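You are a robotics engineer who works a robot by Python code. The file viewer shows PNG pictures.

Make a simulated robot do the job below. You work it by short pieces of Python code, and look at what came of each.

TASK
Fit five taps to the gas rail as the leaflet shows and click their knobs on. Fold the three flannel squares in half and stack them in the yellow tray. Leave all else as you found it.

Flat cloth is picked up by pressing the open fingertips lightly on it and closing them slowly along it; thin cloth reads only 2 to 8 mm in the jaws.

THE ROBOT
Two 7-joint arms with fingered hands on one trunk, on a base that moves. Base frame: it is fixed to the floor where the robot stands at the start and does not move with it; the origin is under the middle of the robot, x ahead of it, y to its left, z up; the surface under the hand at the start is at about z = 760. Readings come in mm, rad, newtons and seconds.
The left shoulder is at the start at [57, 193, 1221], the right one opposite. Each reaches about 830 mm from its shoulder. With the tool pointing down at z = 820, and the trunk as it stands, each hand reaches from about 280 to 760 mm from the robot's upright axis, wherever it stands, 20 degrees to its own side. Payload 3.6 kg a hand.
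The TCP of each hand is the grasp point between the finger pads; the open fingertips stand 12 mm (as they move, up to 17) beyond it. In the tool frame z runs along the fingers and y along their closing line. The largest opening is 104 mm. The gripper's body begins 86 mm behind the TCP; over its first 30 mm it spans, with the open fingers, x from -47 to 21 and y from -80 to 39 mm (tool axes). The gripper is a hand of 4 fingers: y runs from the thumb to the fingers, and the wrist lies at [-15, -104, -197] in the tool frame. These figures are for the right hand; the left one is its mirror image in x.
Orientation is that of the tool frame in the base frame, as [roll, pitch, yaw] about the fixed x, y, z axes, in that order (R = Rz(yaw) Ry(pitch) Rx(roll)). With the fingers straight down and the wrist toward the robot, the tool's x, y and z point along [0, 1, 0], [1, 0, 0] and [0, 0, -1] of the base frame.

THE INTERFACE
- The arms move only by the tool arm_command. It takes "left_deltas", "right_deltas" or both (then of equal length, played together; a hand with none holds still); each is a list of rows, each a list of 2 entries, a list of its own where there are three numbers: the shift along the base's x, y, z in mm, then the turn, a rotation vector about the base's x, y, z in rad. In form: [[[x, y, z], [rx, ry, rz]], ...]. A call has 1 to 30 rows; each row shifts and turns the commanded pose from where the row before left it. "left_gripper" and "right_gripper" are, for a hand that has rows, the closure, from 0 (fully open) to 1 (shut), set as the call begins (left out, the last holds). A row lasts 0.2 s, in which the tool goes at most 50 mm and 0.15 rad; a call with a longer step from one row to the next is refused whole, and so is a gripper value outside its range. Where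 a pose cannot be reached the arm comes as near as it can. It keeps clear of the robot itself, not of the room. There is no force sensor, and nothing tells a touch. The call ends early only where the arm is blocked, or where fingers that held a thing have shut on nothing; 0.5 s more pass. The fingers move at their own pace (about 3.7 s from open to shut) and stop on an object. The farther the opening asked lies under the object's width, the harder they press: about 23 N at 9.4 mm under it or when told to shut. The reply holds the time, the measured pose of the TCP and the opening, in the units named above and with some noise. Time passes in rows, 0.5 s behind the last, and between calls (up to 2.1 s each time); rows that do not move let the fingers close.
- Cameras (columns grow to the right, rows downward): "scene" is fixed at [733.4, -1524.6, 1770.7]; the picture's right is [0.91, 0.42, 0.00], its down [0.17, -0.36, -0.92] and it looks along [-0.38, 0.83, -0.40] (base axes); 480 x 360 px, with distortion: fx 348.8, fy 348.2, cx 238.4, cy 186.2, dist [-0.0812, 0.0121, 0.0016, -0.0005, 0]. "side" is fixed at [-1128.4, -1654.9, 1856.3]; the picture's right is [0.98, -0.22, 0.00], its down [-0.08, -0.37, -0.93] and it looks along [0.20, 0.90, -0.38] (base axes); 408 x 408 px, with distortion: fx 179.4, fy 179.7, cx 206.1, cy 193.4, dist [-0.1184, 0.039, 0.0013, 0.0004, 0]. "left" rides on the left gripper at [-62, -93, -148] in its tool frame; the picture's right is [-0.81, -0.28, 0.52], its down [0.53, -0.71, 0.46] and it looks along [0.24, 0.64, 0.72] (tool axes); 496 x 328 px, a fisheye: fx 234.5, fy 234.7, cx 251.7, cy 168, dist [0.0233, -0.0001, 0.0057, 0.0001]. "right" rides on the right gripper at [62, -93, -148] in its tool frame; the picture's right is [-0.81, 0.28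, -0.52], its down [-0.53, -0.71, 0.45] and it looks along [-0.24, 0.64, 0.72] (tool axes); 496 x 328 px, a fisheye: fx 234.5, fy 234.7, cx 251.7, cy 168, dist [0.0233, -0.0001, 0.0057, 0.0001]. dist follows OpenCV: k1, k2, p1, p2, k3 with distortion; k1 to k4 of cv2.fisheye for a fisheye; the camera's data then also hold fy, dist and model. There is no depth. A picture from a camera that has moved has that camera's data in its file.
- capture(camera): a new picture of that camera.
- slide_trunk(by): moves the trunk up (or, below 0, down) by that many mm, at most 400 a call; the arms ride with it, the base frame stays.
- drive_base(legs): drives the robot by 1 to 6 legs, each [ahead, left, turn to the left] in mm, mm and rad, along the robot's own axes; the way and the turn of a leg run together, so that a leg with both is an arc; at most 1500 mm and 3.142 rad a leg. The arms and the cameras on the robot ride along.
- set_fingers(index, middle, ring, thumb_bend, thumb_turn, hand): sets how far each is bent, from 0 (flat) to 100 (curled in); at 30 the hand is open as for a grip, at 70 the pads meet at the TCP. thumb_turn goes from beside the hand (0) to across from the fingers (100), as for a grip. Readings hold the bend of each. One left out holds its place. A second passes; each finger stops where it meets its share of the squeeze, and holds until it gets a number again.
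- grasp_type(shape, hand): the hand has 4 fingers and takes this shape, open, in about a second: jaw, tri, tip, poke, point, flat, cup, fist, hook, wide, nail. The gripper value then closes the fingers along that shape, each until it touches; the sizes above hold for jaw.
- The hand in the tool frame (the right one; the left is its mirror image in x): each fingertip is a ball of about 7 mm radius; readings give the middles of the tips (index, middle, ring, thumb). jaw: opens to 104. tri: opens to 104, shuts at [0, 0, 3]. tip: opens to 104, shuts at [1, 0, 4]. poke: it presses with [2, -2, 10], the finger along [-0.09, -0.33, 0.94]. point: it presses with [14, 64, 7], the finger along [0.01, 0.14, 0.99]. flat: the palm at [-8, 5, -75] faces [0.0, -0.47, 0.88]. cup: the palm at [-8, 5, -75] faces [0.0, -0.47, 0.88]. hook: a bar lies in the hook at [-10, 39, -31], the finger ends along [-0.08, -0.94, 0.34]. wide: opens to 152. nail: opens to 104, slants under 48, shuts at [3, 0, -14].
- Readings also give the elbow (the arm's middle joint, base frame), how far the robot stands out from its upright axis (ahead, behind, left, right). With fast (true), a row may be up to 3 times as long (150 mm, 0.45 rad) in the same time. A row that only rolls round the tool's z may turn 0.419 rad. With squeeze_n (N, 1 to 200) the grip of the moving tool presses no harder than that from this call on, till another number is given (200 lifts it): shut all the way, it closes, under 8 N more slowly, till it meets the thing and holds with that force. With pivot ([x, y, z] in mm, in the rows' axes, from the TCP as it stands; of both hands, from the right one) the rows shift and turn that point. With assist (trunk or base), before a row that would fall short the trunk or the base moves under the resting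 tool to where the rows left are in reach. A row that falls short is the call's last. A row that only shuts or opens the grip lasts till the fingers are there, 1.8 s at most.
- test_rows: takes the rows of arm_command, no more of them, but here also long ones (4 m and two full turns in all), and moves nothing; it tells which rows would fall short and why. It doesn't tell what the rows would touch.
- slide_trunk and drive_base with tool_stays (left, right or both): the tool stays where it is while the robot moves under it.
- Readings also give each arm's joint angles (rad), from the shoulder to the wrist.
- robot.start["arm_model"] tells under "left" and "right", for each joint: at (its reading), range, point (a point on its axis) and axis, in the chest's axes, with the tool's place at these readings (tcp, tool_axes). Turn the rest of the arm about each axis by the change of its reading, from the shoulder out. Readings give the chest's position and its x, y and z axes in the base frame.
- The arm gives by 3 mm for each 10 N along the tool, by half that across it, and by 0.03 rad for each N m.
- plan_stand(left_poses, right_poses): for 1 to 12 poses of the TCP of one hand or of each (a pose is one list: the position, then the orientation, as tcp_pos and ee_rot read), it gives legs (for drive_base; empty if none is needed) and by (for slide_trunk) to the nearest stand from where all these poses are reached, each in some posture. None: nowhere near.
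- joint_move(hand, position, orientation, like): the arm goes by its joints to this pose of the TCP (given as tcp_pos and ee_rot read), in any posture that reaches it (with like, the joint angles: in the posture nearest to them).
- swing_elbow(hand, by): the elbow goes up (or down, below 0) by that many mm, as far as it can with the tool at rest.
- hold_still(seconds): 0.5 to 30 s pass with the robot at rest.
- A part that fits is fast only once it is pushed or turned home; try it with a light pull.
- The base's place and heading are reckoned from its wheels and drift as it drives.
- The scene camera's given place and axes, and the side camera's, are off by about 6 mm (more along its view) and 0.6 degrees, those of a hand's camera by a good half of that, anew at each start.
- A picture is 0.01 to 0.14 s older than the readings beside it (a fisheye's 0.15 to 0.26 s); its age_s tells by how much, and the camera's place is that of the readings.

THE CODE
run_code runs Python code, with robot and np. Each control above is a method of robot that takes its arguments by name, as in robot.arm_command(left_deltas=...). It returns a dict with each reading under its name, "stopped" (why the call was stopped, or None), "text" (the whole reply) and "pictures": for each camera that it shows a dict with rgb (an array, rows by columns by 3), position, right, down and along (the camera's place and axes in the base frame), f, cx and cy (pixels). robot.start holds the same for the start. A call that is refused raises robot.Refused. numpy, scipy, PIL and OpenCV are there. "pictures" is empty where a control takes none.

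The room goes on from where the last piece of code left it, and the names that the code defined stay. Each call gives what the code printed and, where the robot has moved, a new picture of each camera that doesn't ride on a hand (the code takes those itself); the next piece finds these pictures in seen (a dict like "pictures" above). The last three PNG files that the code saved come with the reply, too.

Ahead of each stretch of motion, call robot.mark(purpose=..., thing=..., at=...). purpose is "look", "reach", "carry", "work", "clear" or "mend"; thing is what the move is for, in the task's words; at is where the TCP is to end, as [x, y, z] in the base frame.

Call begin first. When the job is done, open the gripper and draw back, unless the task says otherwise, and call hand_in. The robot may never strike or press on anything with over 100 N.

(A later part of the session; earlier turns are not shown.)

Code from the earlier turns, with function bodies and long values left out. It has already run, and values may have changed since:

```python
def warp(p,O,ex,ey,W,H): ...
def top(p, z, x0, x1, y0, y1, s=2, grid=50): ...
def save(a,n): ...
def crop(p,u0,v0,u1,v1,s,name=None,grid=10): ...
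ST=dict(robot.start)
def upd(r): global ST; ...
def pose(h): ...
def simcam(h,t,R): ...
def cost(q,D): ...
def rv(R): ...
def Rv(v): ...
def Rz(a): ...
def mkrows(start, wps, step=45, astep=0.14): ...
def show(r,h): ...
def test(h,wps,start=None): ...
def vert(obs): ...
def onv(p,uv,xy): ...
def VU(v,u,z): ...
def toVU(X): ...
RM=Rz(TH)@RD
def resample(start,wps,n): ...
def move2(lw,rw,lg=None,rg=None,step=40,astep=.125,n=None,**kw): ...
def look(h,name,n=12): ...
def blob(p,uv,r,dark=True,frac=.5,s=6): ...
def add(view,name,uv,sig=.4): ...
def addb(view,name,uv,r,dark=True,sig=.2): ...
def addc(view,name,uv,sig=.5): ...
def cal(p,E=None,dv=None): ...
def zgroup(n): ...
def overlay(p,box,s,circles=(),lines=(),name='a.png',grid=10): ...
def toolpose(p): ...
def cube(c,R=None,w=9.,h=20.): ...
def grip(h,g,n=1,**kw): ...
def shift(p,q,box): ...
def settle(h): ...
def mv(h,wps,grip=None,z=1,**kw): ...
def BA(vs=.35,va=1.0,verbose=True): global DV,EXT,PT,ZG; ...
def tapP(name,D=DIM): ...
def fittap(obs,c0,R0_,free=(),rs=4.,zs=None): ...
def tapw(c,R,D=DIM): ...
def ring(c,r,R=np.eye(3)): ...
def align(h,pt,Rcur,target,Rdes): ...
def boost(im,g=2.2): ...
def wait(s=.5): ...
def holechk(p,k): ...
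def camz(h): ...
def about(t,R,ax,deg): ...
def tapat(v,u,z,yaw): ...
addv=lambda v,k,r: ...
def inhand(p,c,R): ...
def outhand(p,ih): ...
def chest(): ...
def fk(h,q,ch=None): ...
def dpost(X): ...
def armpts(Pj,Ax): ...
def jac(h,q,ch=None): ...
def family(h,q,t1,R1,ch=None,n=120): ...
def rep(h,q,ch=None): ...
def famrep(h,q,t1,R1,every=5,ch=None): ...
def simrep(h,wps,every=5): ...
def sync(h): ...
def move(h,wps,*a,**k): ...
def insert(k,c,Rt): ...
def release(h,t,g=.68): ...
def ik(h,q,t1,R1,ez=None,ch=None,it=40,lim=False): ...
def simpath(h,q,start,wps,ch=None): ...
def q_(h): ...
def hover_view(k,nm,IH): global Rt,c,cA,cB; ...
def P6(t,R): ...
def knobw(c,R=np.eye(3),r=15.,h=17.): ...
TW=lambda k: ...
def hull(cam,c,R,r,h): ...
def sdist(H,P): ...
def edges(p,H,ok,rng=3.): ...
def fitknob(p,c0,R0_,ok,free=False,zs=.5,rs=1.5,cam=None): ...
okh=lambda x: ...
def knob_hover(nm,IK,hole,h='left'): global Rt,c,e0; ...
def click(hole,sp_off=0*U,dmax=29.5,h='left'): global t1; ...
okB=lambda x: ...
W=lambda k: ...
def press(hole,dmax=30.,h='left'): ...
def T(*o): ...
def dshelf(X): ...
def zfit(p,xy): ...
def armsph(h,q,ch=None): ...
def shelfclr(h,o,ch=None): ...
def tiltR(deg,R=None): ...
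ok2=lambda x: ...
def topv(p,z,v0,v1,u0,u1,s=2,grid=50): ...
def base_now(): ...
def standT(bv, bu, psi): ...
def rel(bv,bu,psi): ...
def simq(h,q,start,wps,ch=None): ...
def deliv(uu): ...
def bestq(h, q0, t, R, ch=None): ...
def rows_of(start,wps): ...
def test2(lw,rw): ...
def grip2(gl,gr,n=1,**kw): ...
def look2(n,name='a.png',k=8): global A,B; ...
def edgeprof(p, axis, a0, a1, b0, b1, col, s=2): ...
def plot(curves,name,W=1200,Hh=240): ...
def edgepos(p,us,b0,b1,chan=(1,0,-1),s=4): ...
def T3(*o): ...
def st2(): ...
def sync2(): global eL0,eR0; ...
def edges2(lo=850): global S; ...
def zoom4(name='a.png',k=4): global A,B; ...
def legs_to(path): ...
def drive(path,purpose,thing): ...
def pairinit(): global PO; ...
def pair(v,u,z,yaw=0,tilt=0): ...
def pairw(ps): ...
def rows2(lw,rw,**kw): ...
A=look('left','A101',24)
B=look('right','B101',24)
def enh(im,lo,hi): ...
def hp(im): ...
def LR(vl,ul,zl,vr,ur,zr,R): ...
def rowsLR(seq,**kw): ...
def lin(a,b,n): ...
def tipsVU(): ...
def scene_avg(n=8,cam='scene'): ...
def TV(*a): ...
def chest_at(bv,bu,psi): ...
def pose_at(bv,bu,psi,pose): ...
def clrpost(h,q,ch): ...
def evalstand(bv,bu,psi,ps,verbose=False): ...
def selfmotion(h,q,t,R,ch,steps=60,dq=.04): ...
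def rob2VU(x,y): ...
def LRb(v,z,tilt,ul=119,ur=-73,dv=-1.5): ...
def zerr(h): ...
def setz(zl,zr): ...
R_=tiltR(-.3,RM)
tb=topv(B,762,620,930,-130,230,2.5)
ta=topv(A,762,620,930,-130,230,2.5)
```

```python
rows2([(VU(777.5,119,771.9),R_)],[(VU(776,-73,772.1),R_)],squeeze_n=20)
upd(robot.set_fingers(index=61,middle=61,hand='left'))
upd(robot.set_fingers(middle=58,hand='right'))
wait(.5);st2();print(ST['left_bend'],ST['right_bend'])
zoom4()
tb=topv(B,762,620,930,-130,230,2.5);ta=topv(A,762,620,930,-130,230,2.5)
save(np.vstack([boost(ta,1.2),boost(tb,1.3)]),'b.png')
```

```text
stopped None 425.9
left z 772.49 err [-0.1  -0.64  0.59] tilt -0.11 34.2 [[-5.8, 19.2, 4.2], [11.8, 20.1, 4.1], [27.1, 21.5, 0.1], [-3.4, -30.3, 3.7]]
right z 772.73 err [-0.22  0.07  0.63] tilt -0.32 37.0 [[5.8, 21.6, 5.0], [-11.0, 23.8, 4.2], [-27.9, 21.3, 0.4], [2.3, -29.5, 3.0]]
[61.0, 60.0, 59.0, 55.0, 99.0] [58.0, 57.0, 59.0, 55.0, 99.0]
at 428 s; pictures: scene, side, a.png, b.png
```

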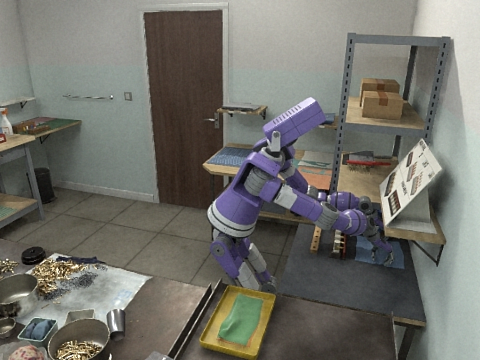

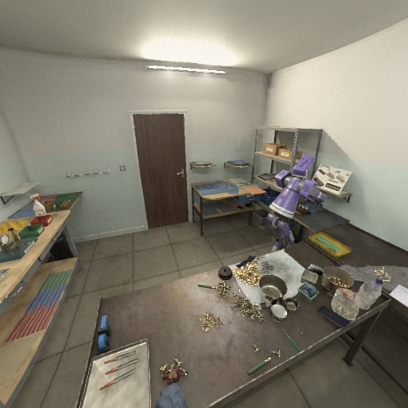

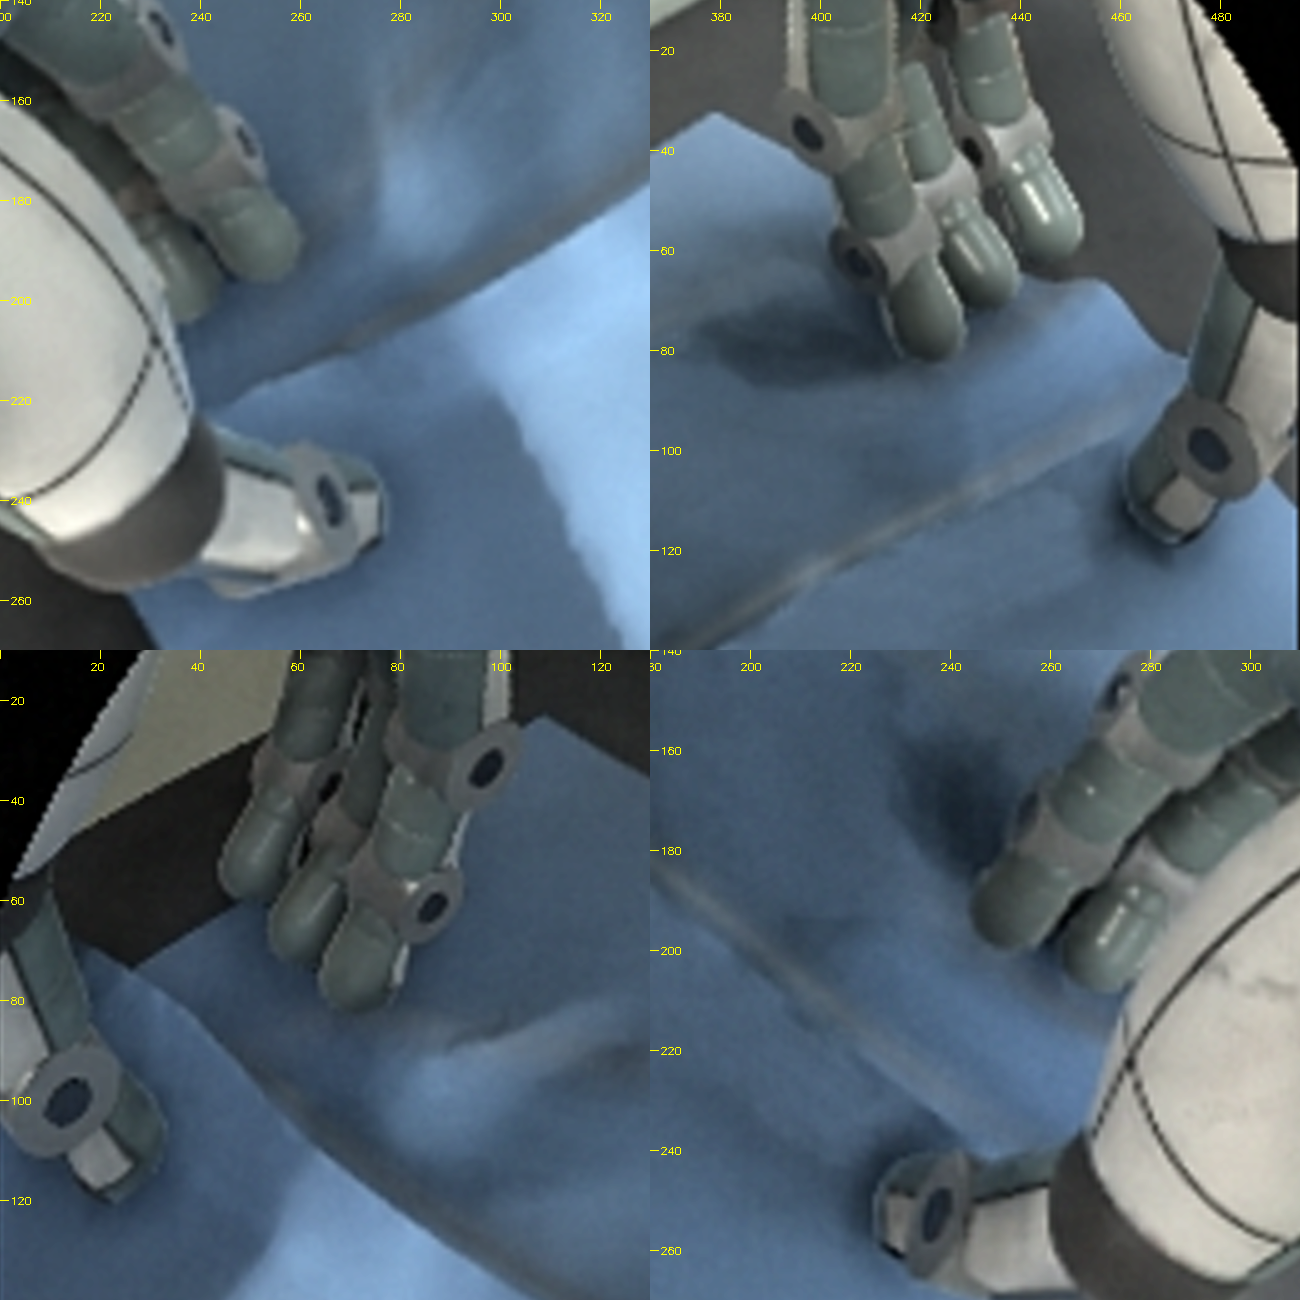

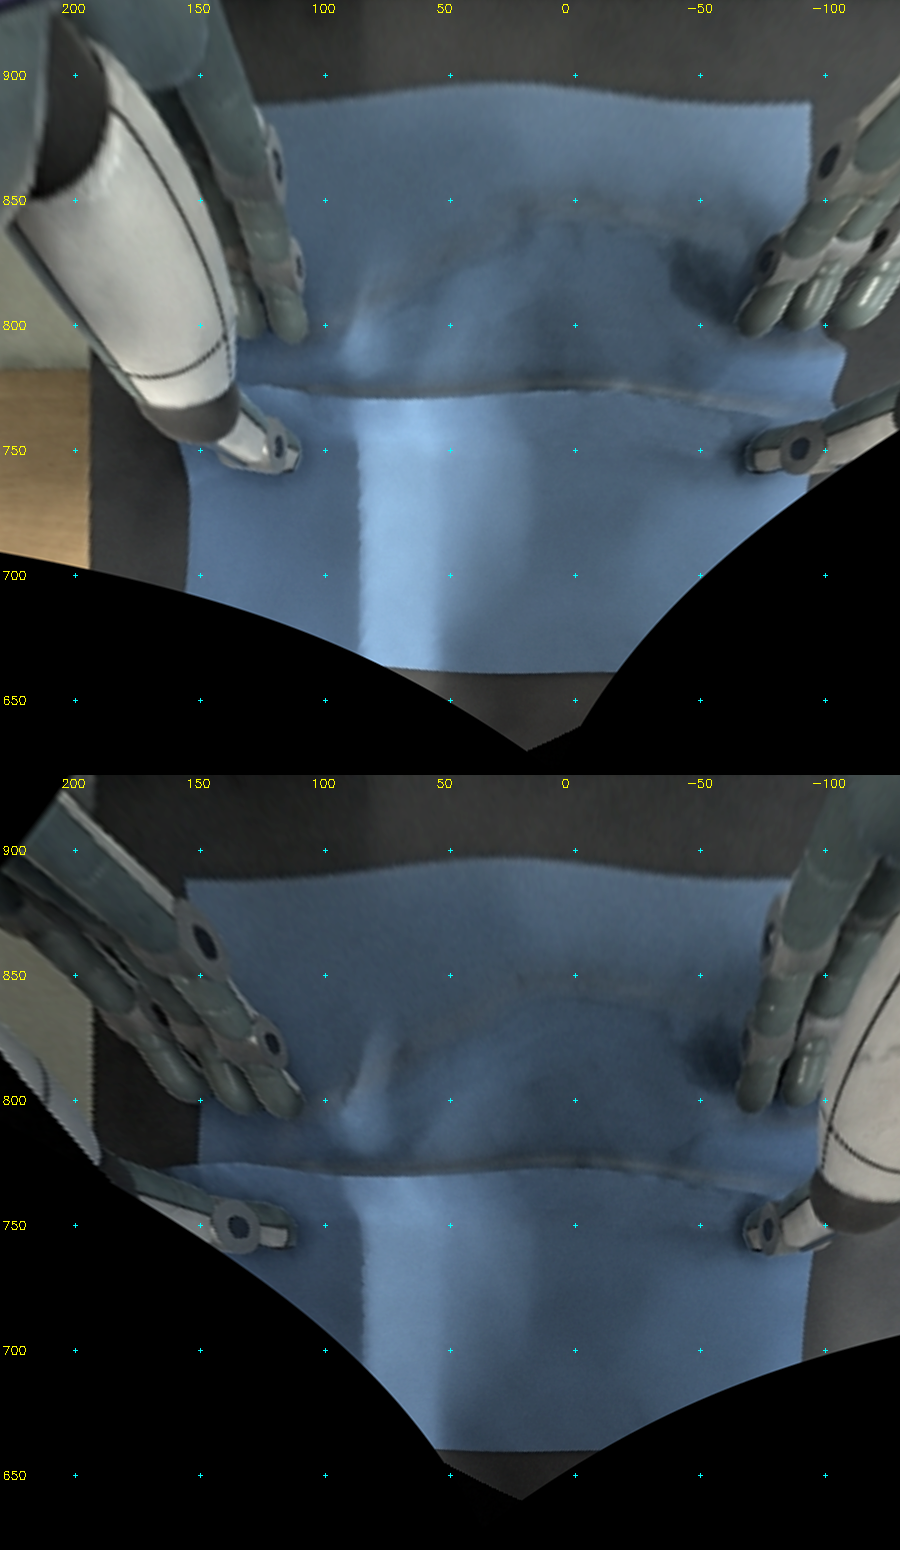

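```python
rows2([(VU(777.5,119,771.7),tiltR(.4,RM))],[(VU(776,-73,772.0),tiltR(-.2,RM))])
upd(robot.set_fingers(thumb_bend=65,index=63,middle=63,ring=63,hand='left'))
upd(robot.set_fingers(thumb_bend=65,index=63,middle=63,ring=63,hand='right'))
wait(.5);st2();print(ST['left_bend'],ST['right_bend'],toVU(np.array(ST['left_elbow'])).round())
zoom4()
tb=topv(B,762,620,930,-130,230,2.5);ta=topv(A,762,620,930,-130,230,2.5)
save(np.vstack([boost(ta,1.2),boost(tb,1.3)]),'b.png')
```

```text
stopped None 428.8
left z 772.73 err [-0.78 -0.48  1.03] tilt 0.19 20.4 [[-5.8, 16.6, 4.6], [11.2, 16.8, 3.5], [27.0, 17.5, 0.2], [-2.7, -19.5, 4.4]]
right z 773.12 err [-0.24  0.16  1.12] tilt -0.27 16.4 [[5.3, 16.3, 3.3], [-10.4, 16.9, 5.0], [-26.6, 17.0, 0.3], [3.4, -15.2, 3.9]]
[63.0, 63.0, 63.0, 63.0, 99.0] [63.0, 62.0, 63.0, 64.0, 100.0] [383. 124. 974.]
at 431 s; pictures: scene, side, a.png, b.png
```

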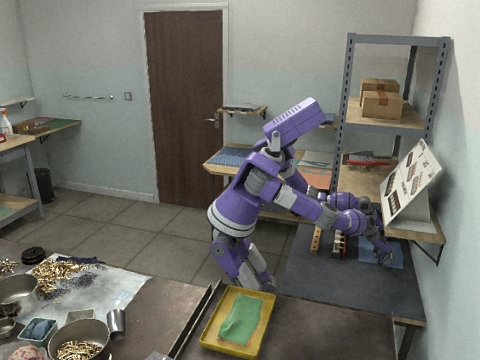

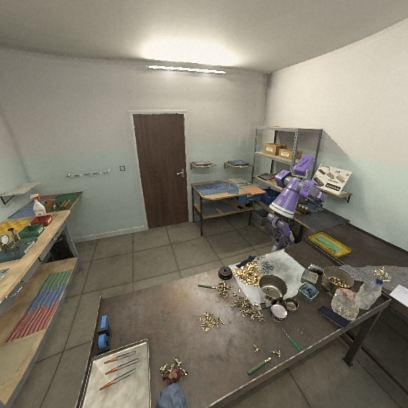

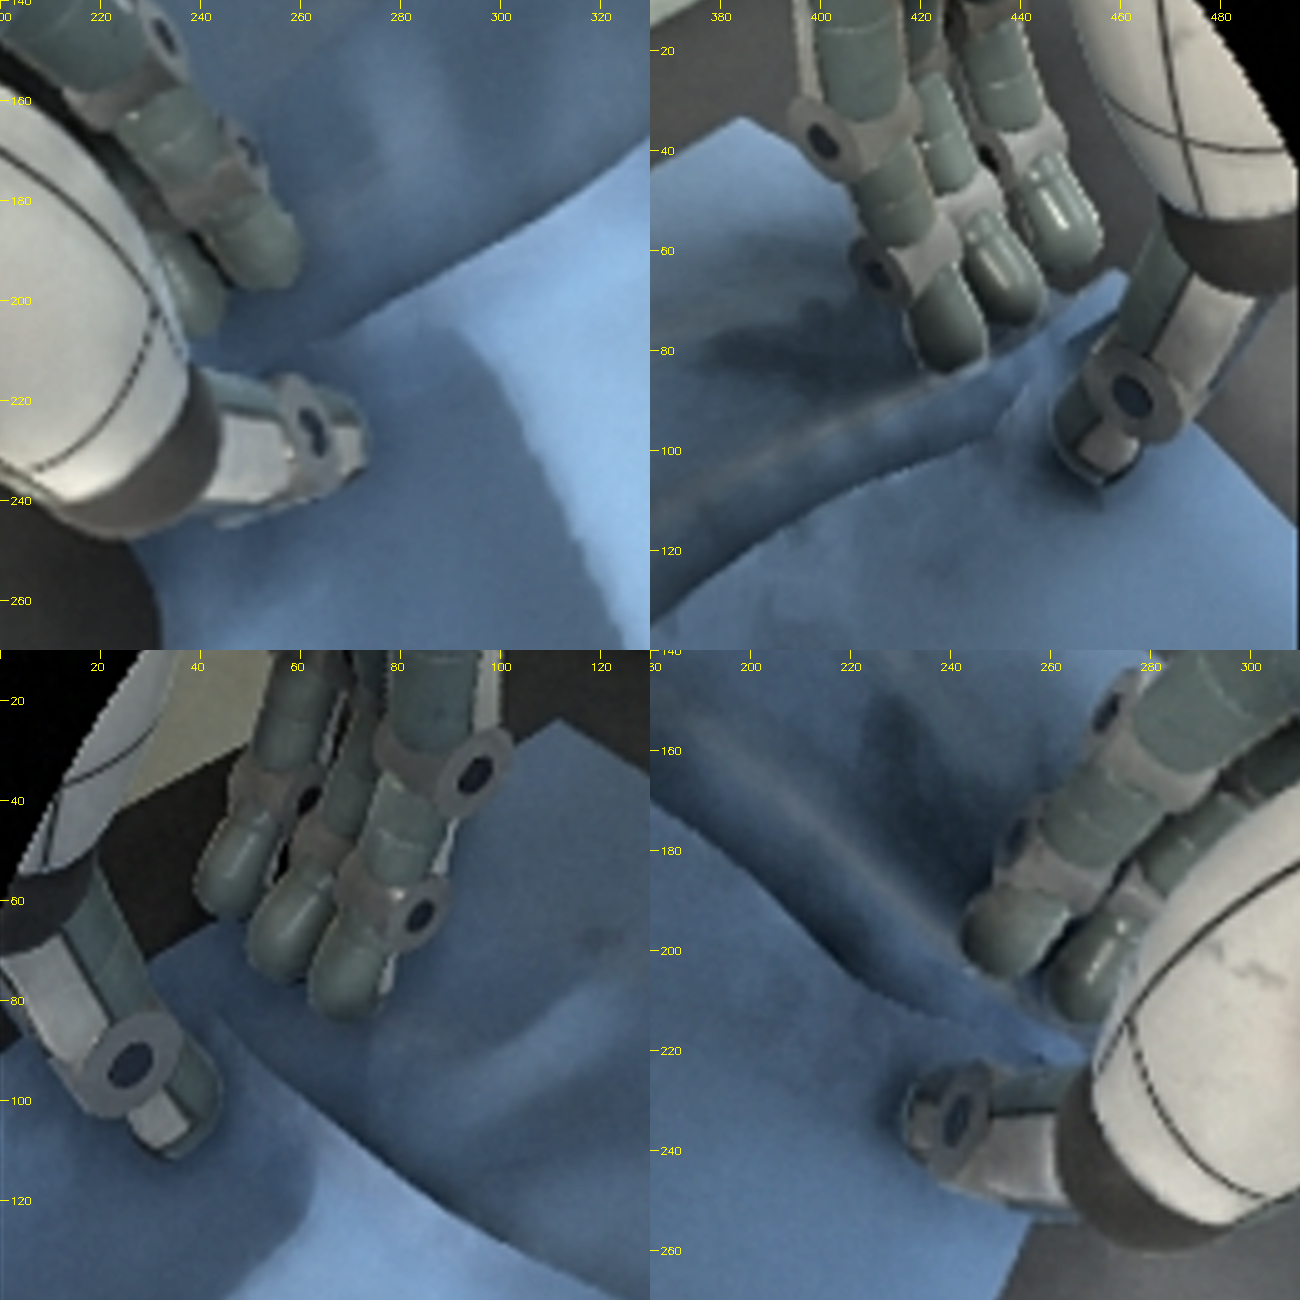

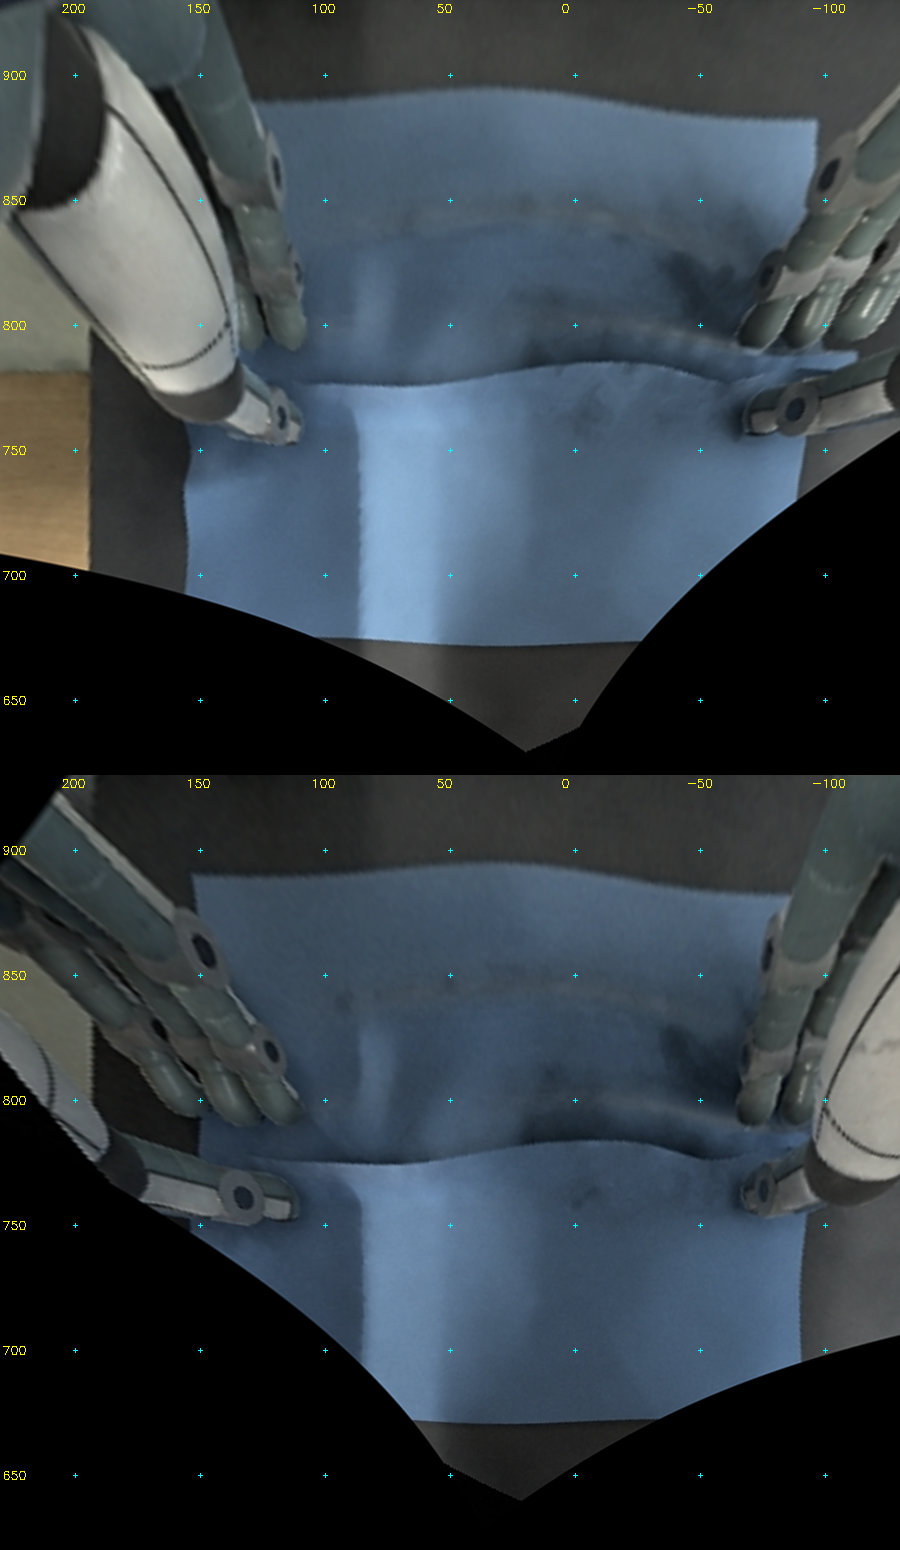

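```python
rows2([(VU(777.5,119,771.2),tiltR(-1.2,RM))],[(VU(776,-73,771.9),tiltR(-.4,RM))])
grip2(1,1,squeeze_n=7)
wait(.5);st2();print(ST['left_bend'],ST['right_bend'],toVU(np.array(ST['left_elbow'])).round())
zoom4()
tb=topv(B,762,620,930,-130,230,2.5);ta=topv(A,762,620,930,-130,230,2.5)
save(np.vstack([boost(ta,1.2),boost(tb,1.3)]),'b.png')
```

```text
stopped None 431.8
left t=433.6 stopped: None tcp [755.2 215.1 776.2] err [-1.25 -0.41  5.  ] rot err [-0.1  -0.09 -0.2 ] grip 0.0
right t=433.6 stopped: None tcp [777.4  25.7 774.5] err [-1.63  0.87  2.6 ] rot err [ 0.17 -0.    0.2 ] grip 0.0
[[-6.4, 5.8, 5.2], [11.5, 5.2, 6.4], [26.9, -0.4, 0.7], [-0.3, -8.0, 4.7]] [[5.8, 6.1, 4.7], [-10.4, 6.0, 5.2], [-27.7, -0.3, -0.6], [-0.5, -8.9, 4.2]]
left z 775.79 err [-1.18 -0.82  4.59] tilt -1.21 0.0 [[-7.1, 6.5, 5.7], [11.5, 5.2, 6.4], [26.9, -0.4, 0.7], [-0.3, -8.0, 4.7]]
right z 774.41 err [-1.32  0.88  2.51] tilt -0.36 0.0 [[7.8, 6.1, 5.1], [-10.4, 6.0, 5.2], [-27.7, -0.3, -0.6], [1.2, -8.7, 3.9]]
[67.0, 70.0, 71.0, 70.0, 100.0] [69.0, 70.0, 72.0, 70.0, 100.0] [388. 123. 978.]
at 434 s; pictures: scene, side, a.png, b.png
```

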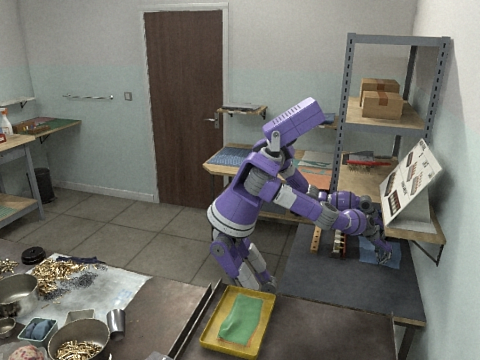

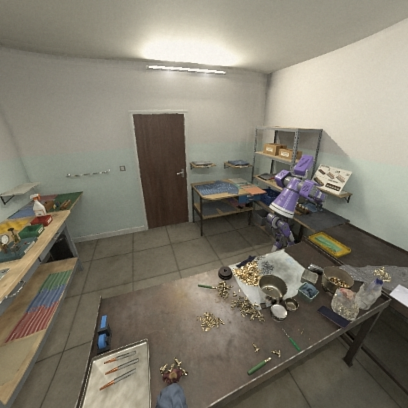

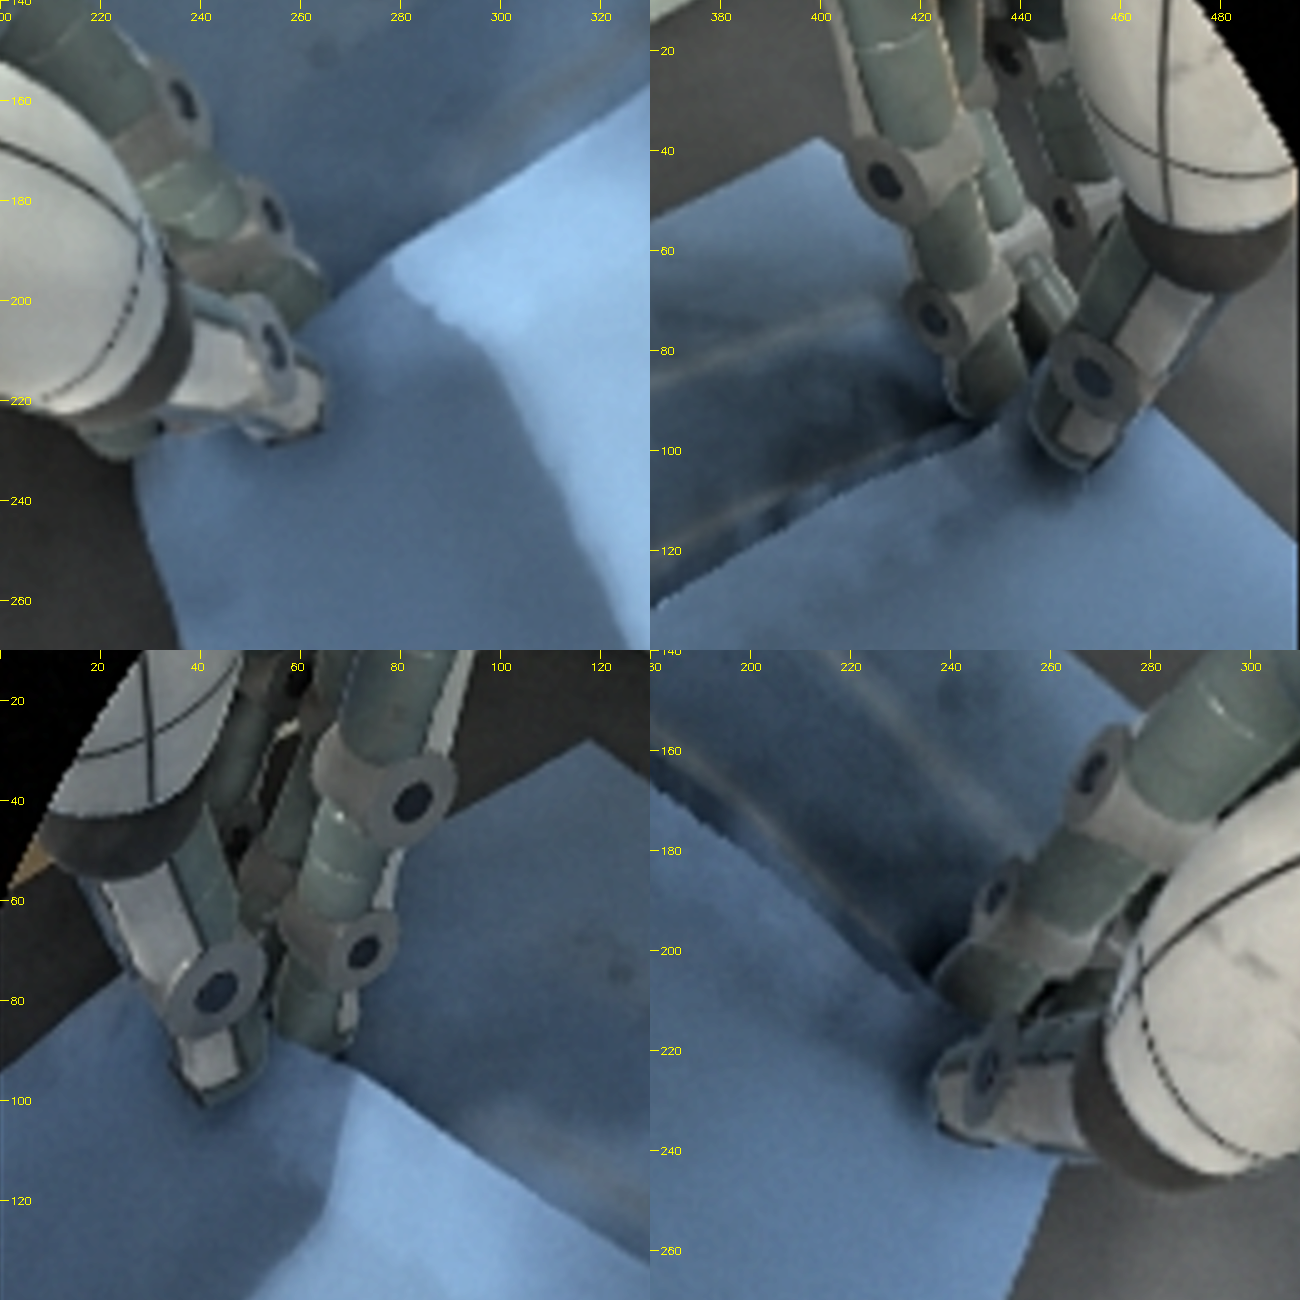

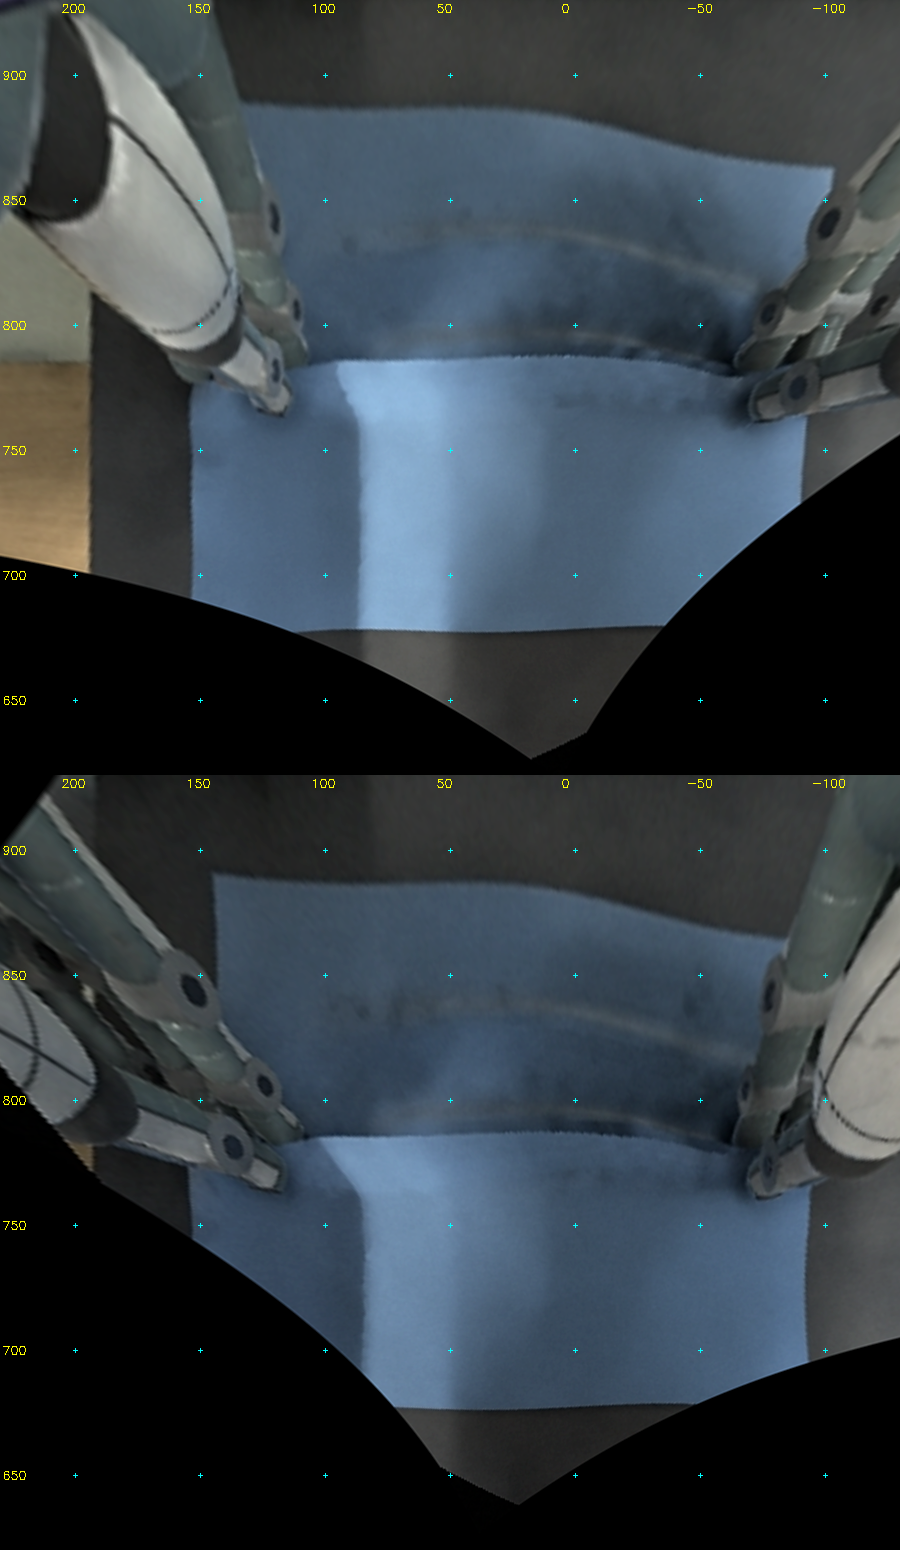

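```python
robot.mark(purpose='carry',thing='blue flannel square',at=list(VU(774,-73,798)))
RL=tiltR(-1.2,RM);RR=tiltR(-.4,RM)
rows2([(VU(777.5,119,777),RL),(VU(777,119,786),RL),(VU(776,118.5,798),tiltR(0,RM))],[(VU(776,-73,777),RR),(VU(775.5,-73,786),RR),(VU(774.5,-73.5,798),tiltR(0,RM))],left_gripper=1,right_gripper=1,squeeze_n=10)
wait(.5);st2();print(toVU(np.array(ST['left_elbow'])).round())
zoom4();look2(210,'b.png')
```

```text
stopped None 435.3
left z 798.40 err [-0.15 -0.45  0.4 ] tilt -0.08 0.0 [[-5.9, 3.5, 4.4], [11.3, 4.1, 5.0], [26.9, -0.4, 0.7], [2.0, -6.6, 3.8]]
right z 798.35 err [-0.4   0.13  0.35] tilt 0.19 0.0 [[5.4, 5.2, 4.8], [-10.9, 4.9, 4.0], [-27.7, -0.3, -0.6], [0.5, -7.9, 4.7]]
[383. 127. 975.]
at 436 s; pictures: scene, side, a.png, b.png
```

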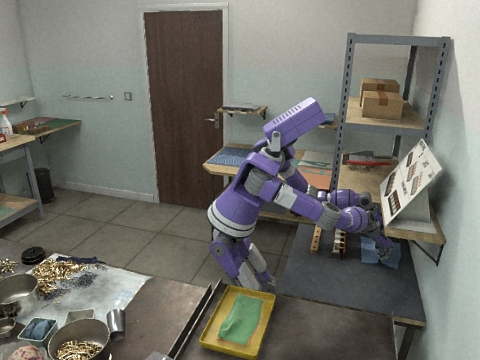

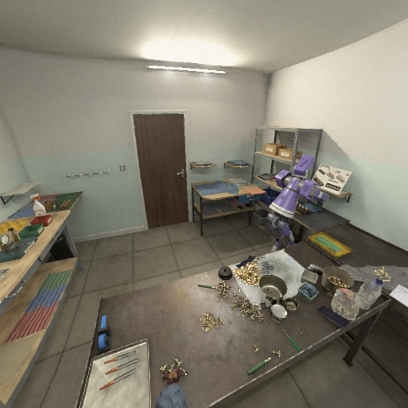

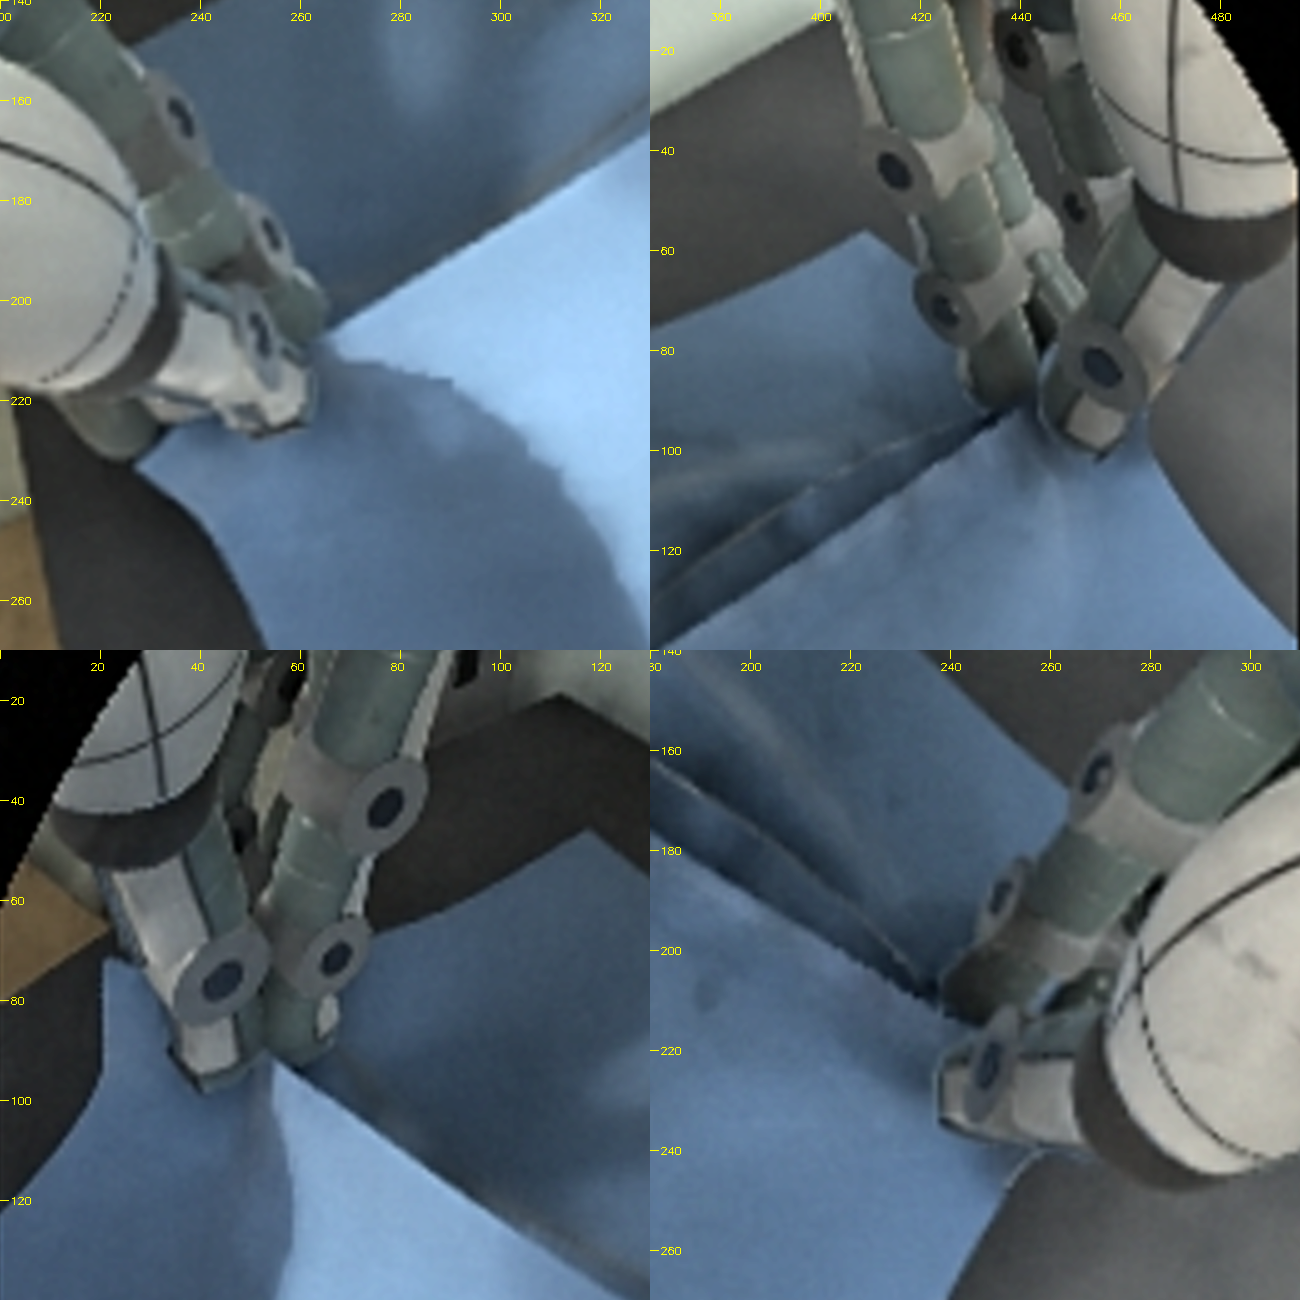

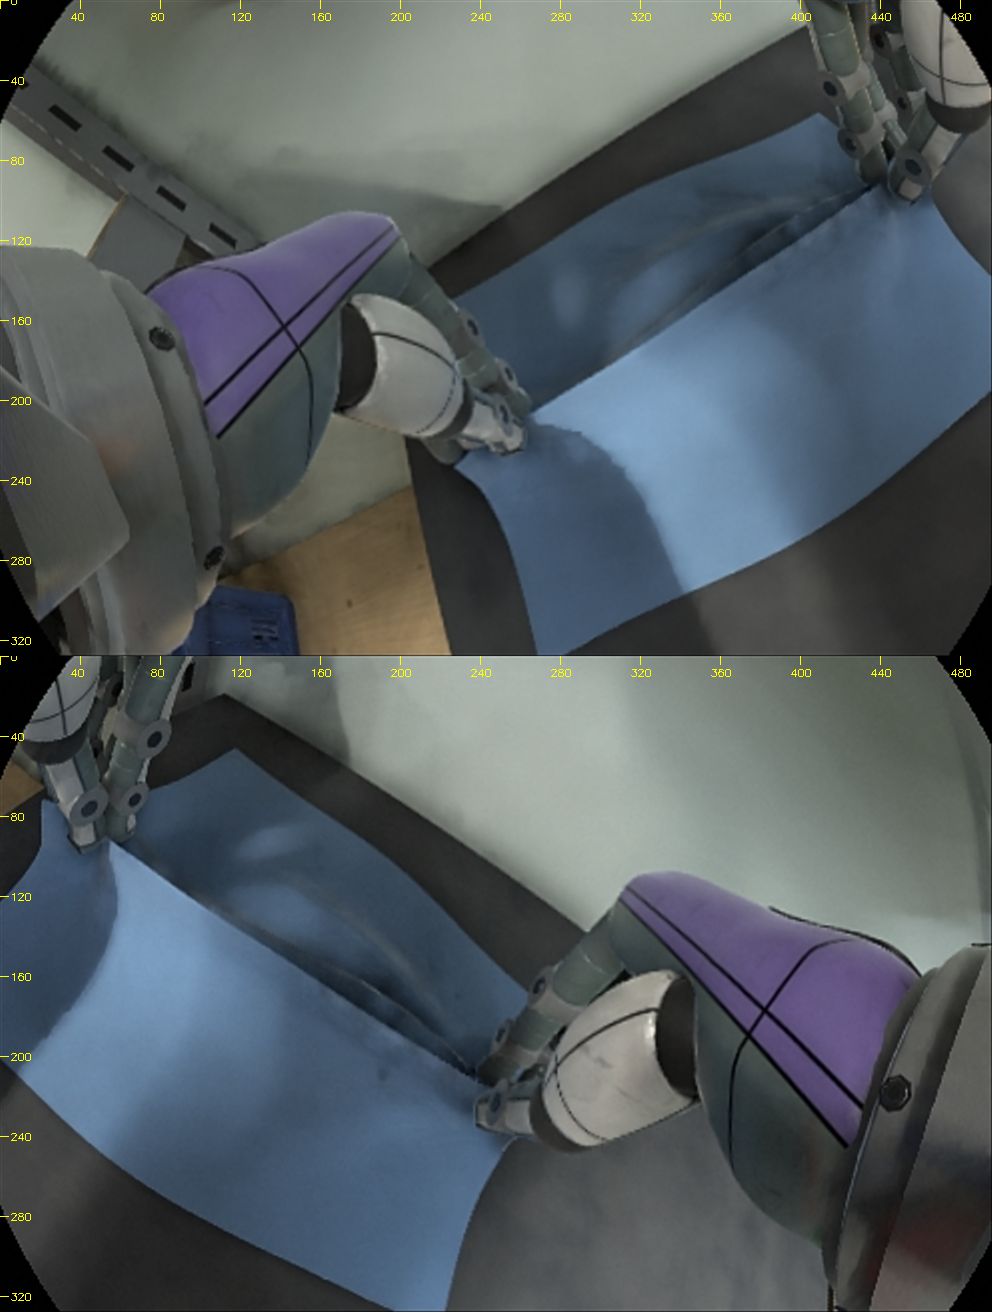

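```python
print('ridge L end',TV((A,(227,233)),(B,(20.5,72))))
tb=topv(B,762,640,930,-130,230,2.5);ta=topv(A,762,640,930,-130,230,2.5)
save(np.vstack([boost(ta,1.2),boost(tb,1.3)]),'a.png')
sc=scene_avg();save(crop(sc,340,215,420,280,12,None,10),'b.png')
```

```text
ridge L end [763.6 141.5 802.5]
at 436 s; pictures: a.png, b.png
```

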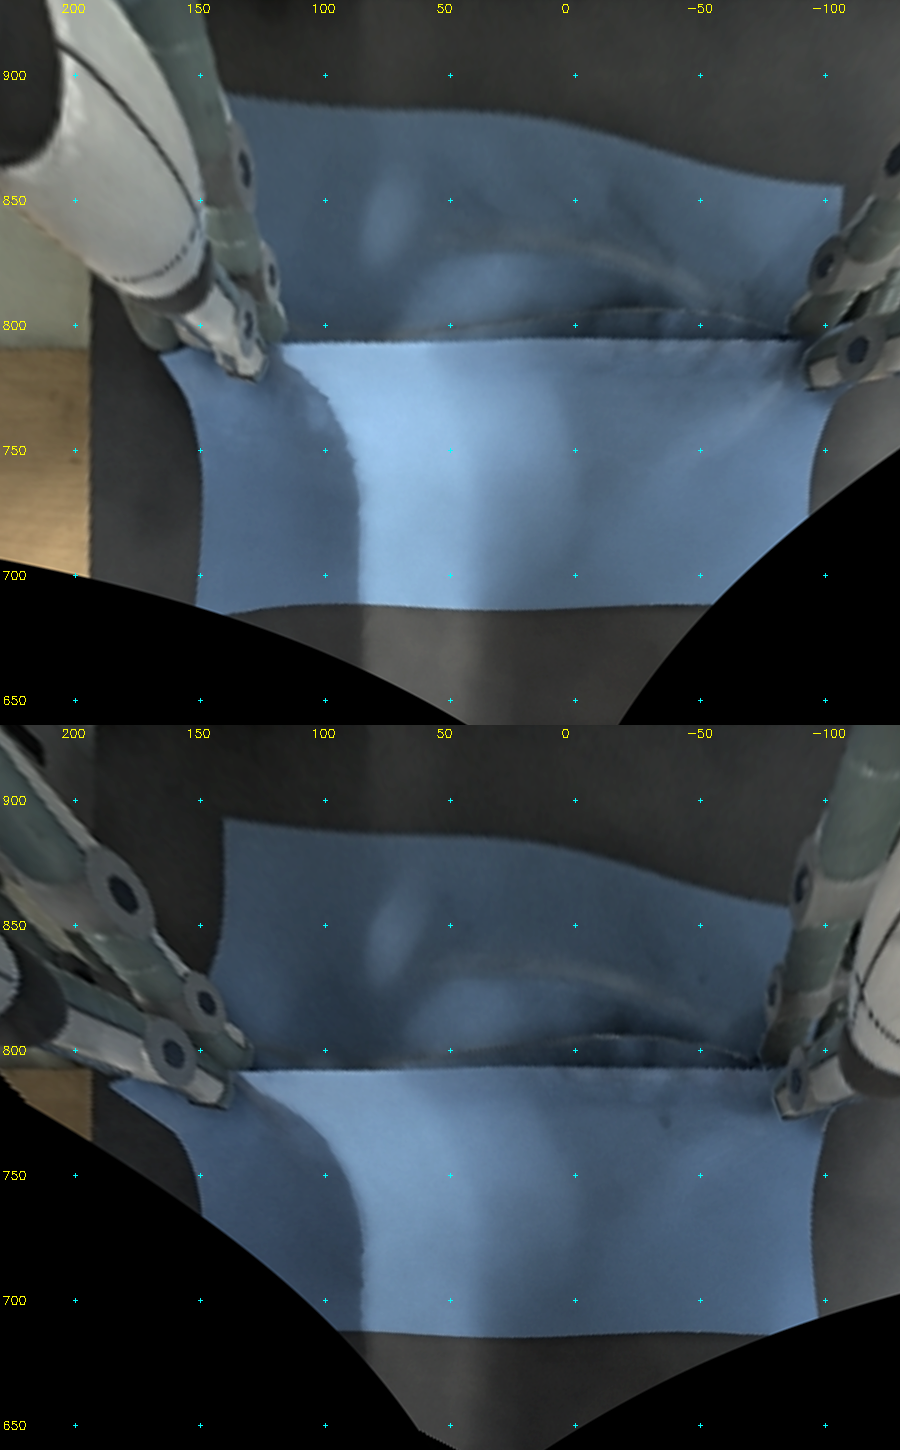

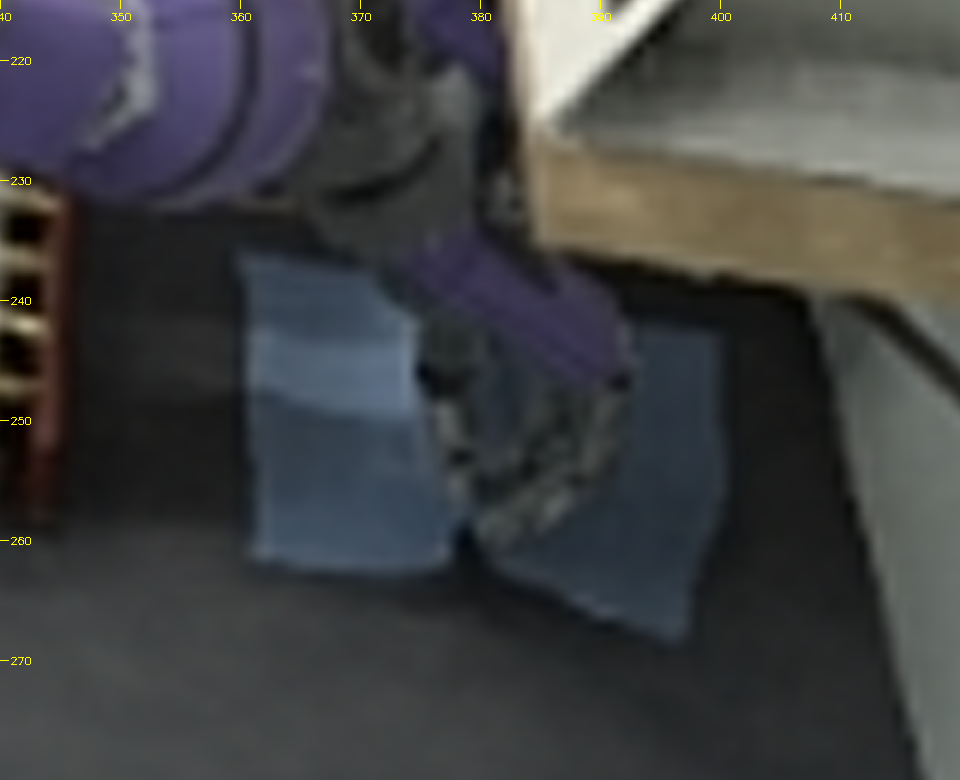

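```python
robot.mark(purpose='mend',thing='blue flannel square',at=list(VU(776,119,774)))
RL=tiltR(-2,RM)
rows2([(VU(776,119,788),tiltR(-1,RM)),(VU(776,119,779),RL)],[(VU(775,-73,789),tiltR(0,RM)),(VU(775,-73,781),tiltR(0,RM))])
upd(robot.set_fingers(index=46,middle=46,ring=46,thumb_bend=68,hand='left'))
wait(.5);st2();print(ST['left_bend'],toVU(np.array(ST['left_elbow'])).round())
zoom4()
tb=topv(B,762,640,930,-130,230,2.5);ta=topv(A,762,640,930,-130,230,2.5)
save(np.vstack([boost(ta,1.2),boost(tb,1.3)]),'b.png')
```

```text
stopped None 436.7
left z 779.45 err [-0.29 -0.39  0.45] tilt -1.90 6.9 [[-5.1, 10.6, 6.3], [10.7, 18.7, 4.2], [25.8, 14.2, 1.3], [1.0, -10.4, 4.1]]
right z 781.90 err [0.22 0.7  0.9 ] tilt 0.21 0.0 [[5.4, 5.2, 4.8], [-10.9, 4.9, 4.0], [-27.7, -0.3, -0.6], [0.6, -7.8, 4.4]]
[62.0, 61.0, 65.0, 68.0, 100.0] [389. 124. 979.]
at 438 s; pictures: scene, side, a.png, b.png
```

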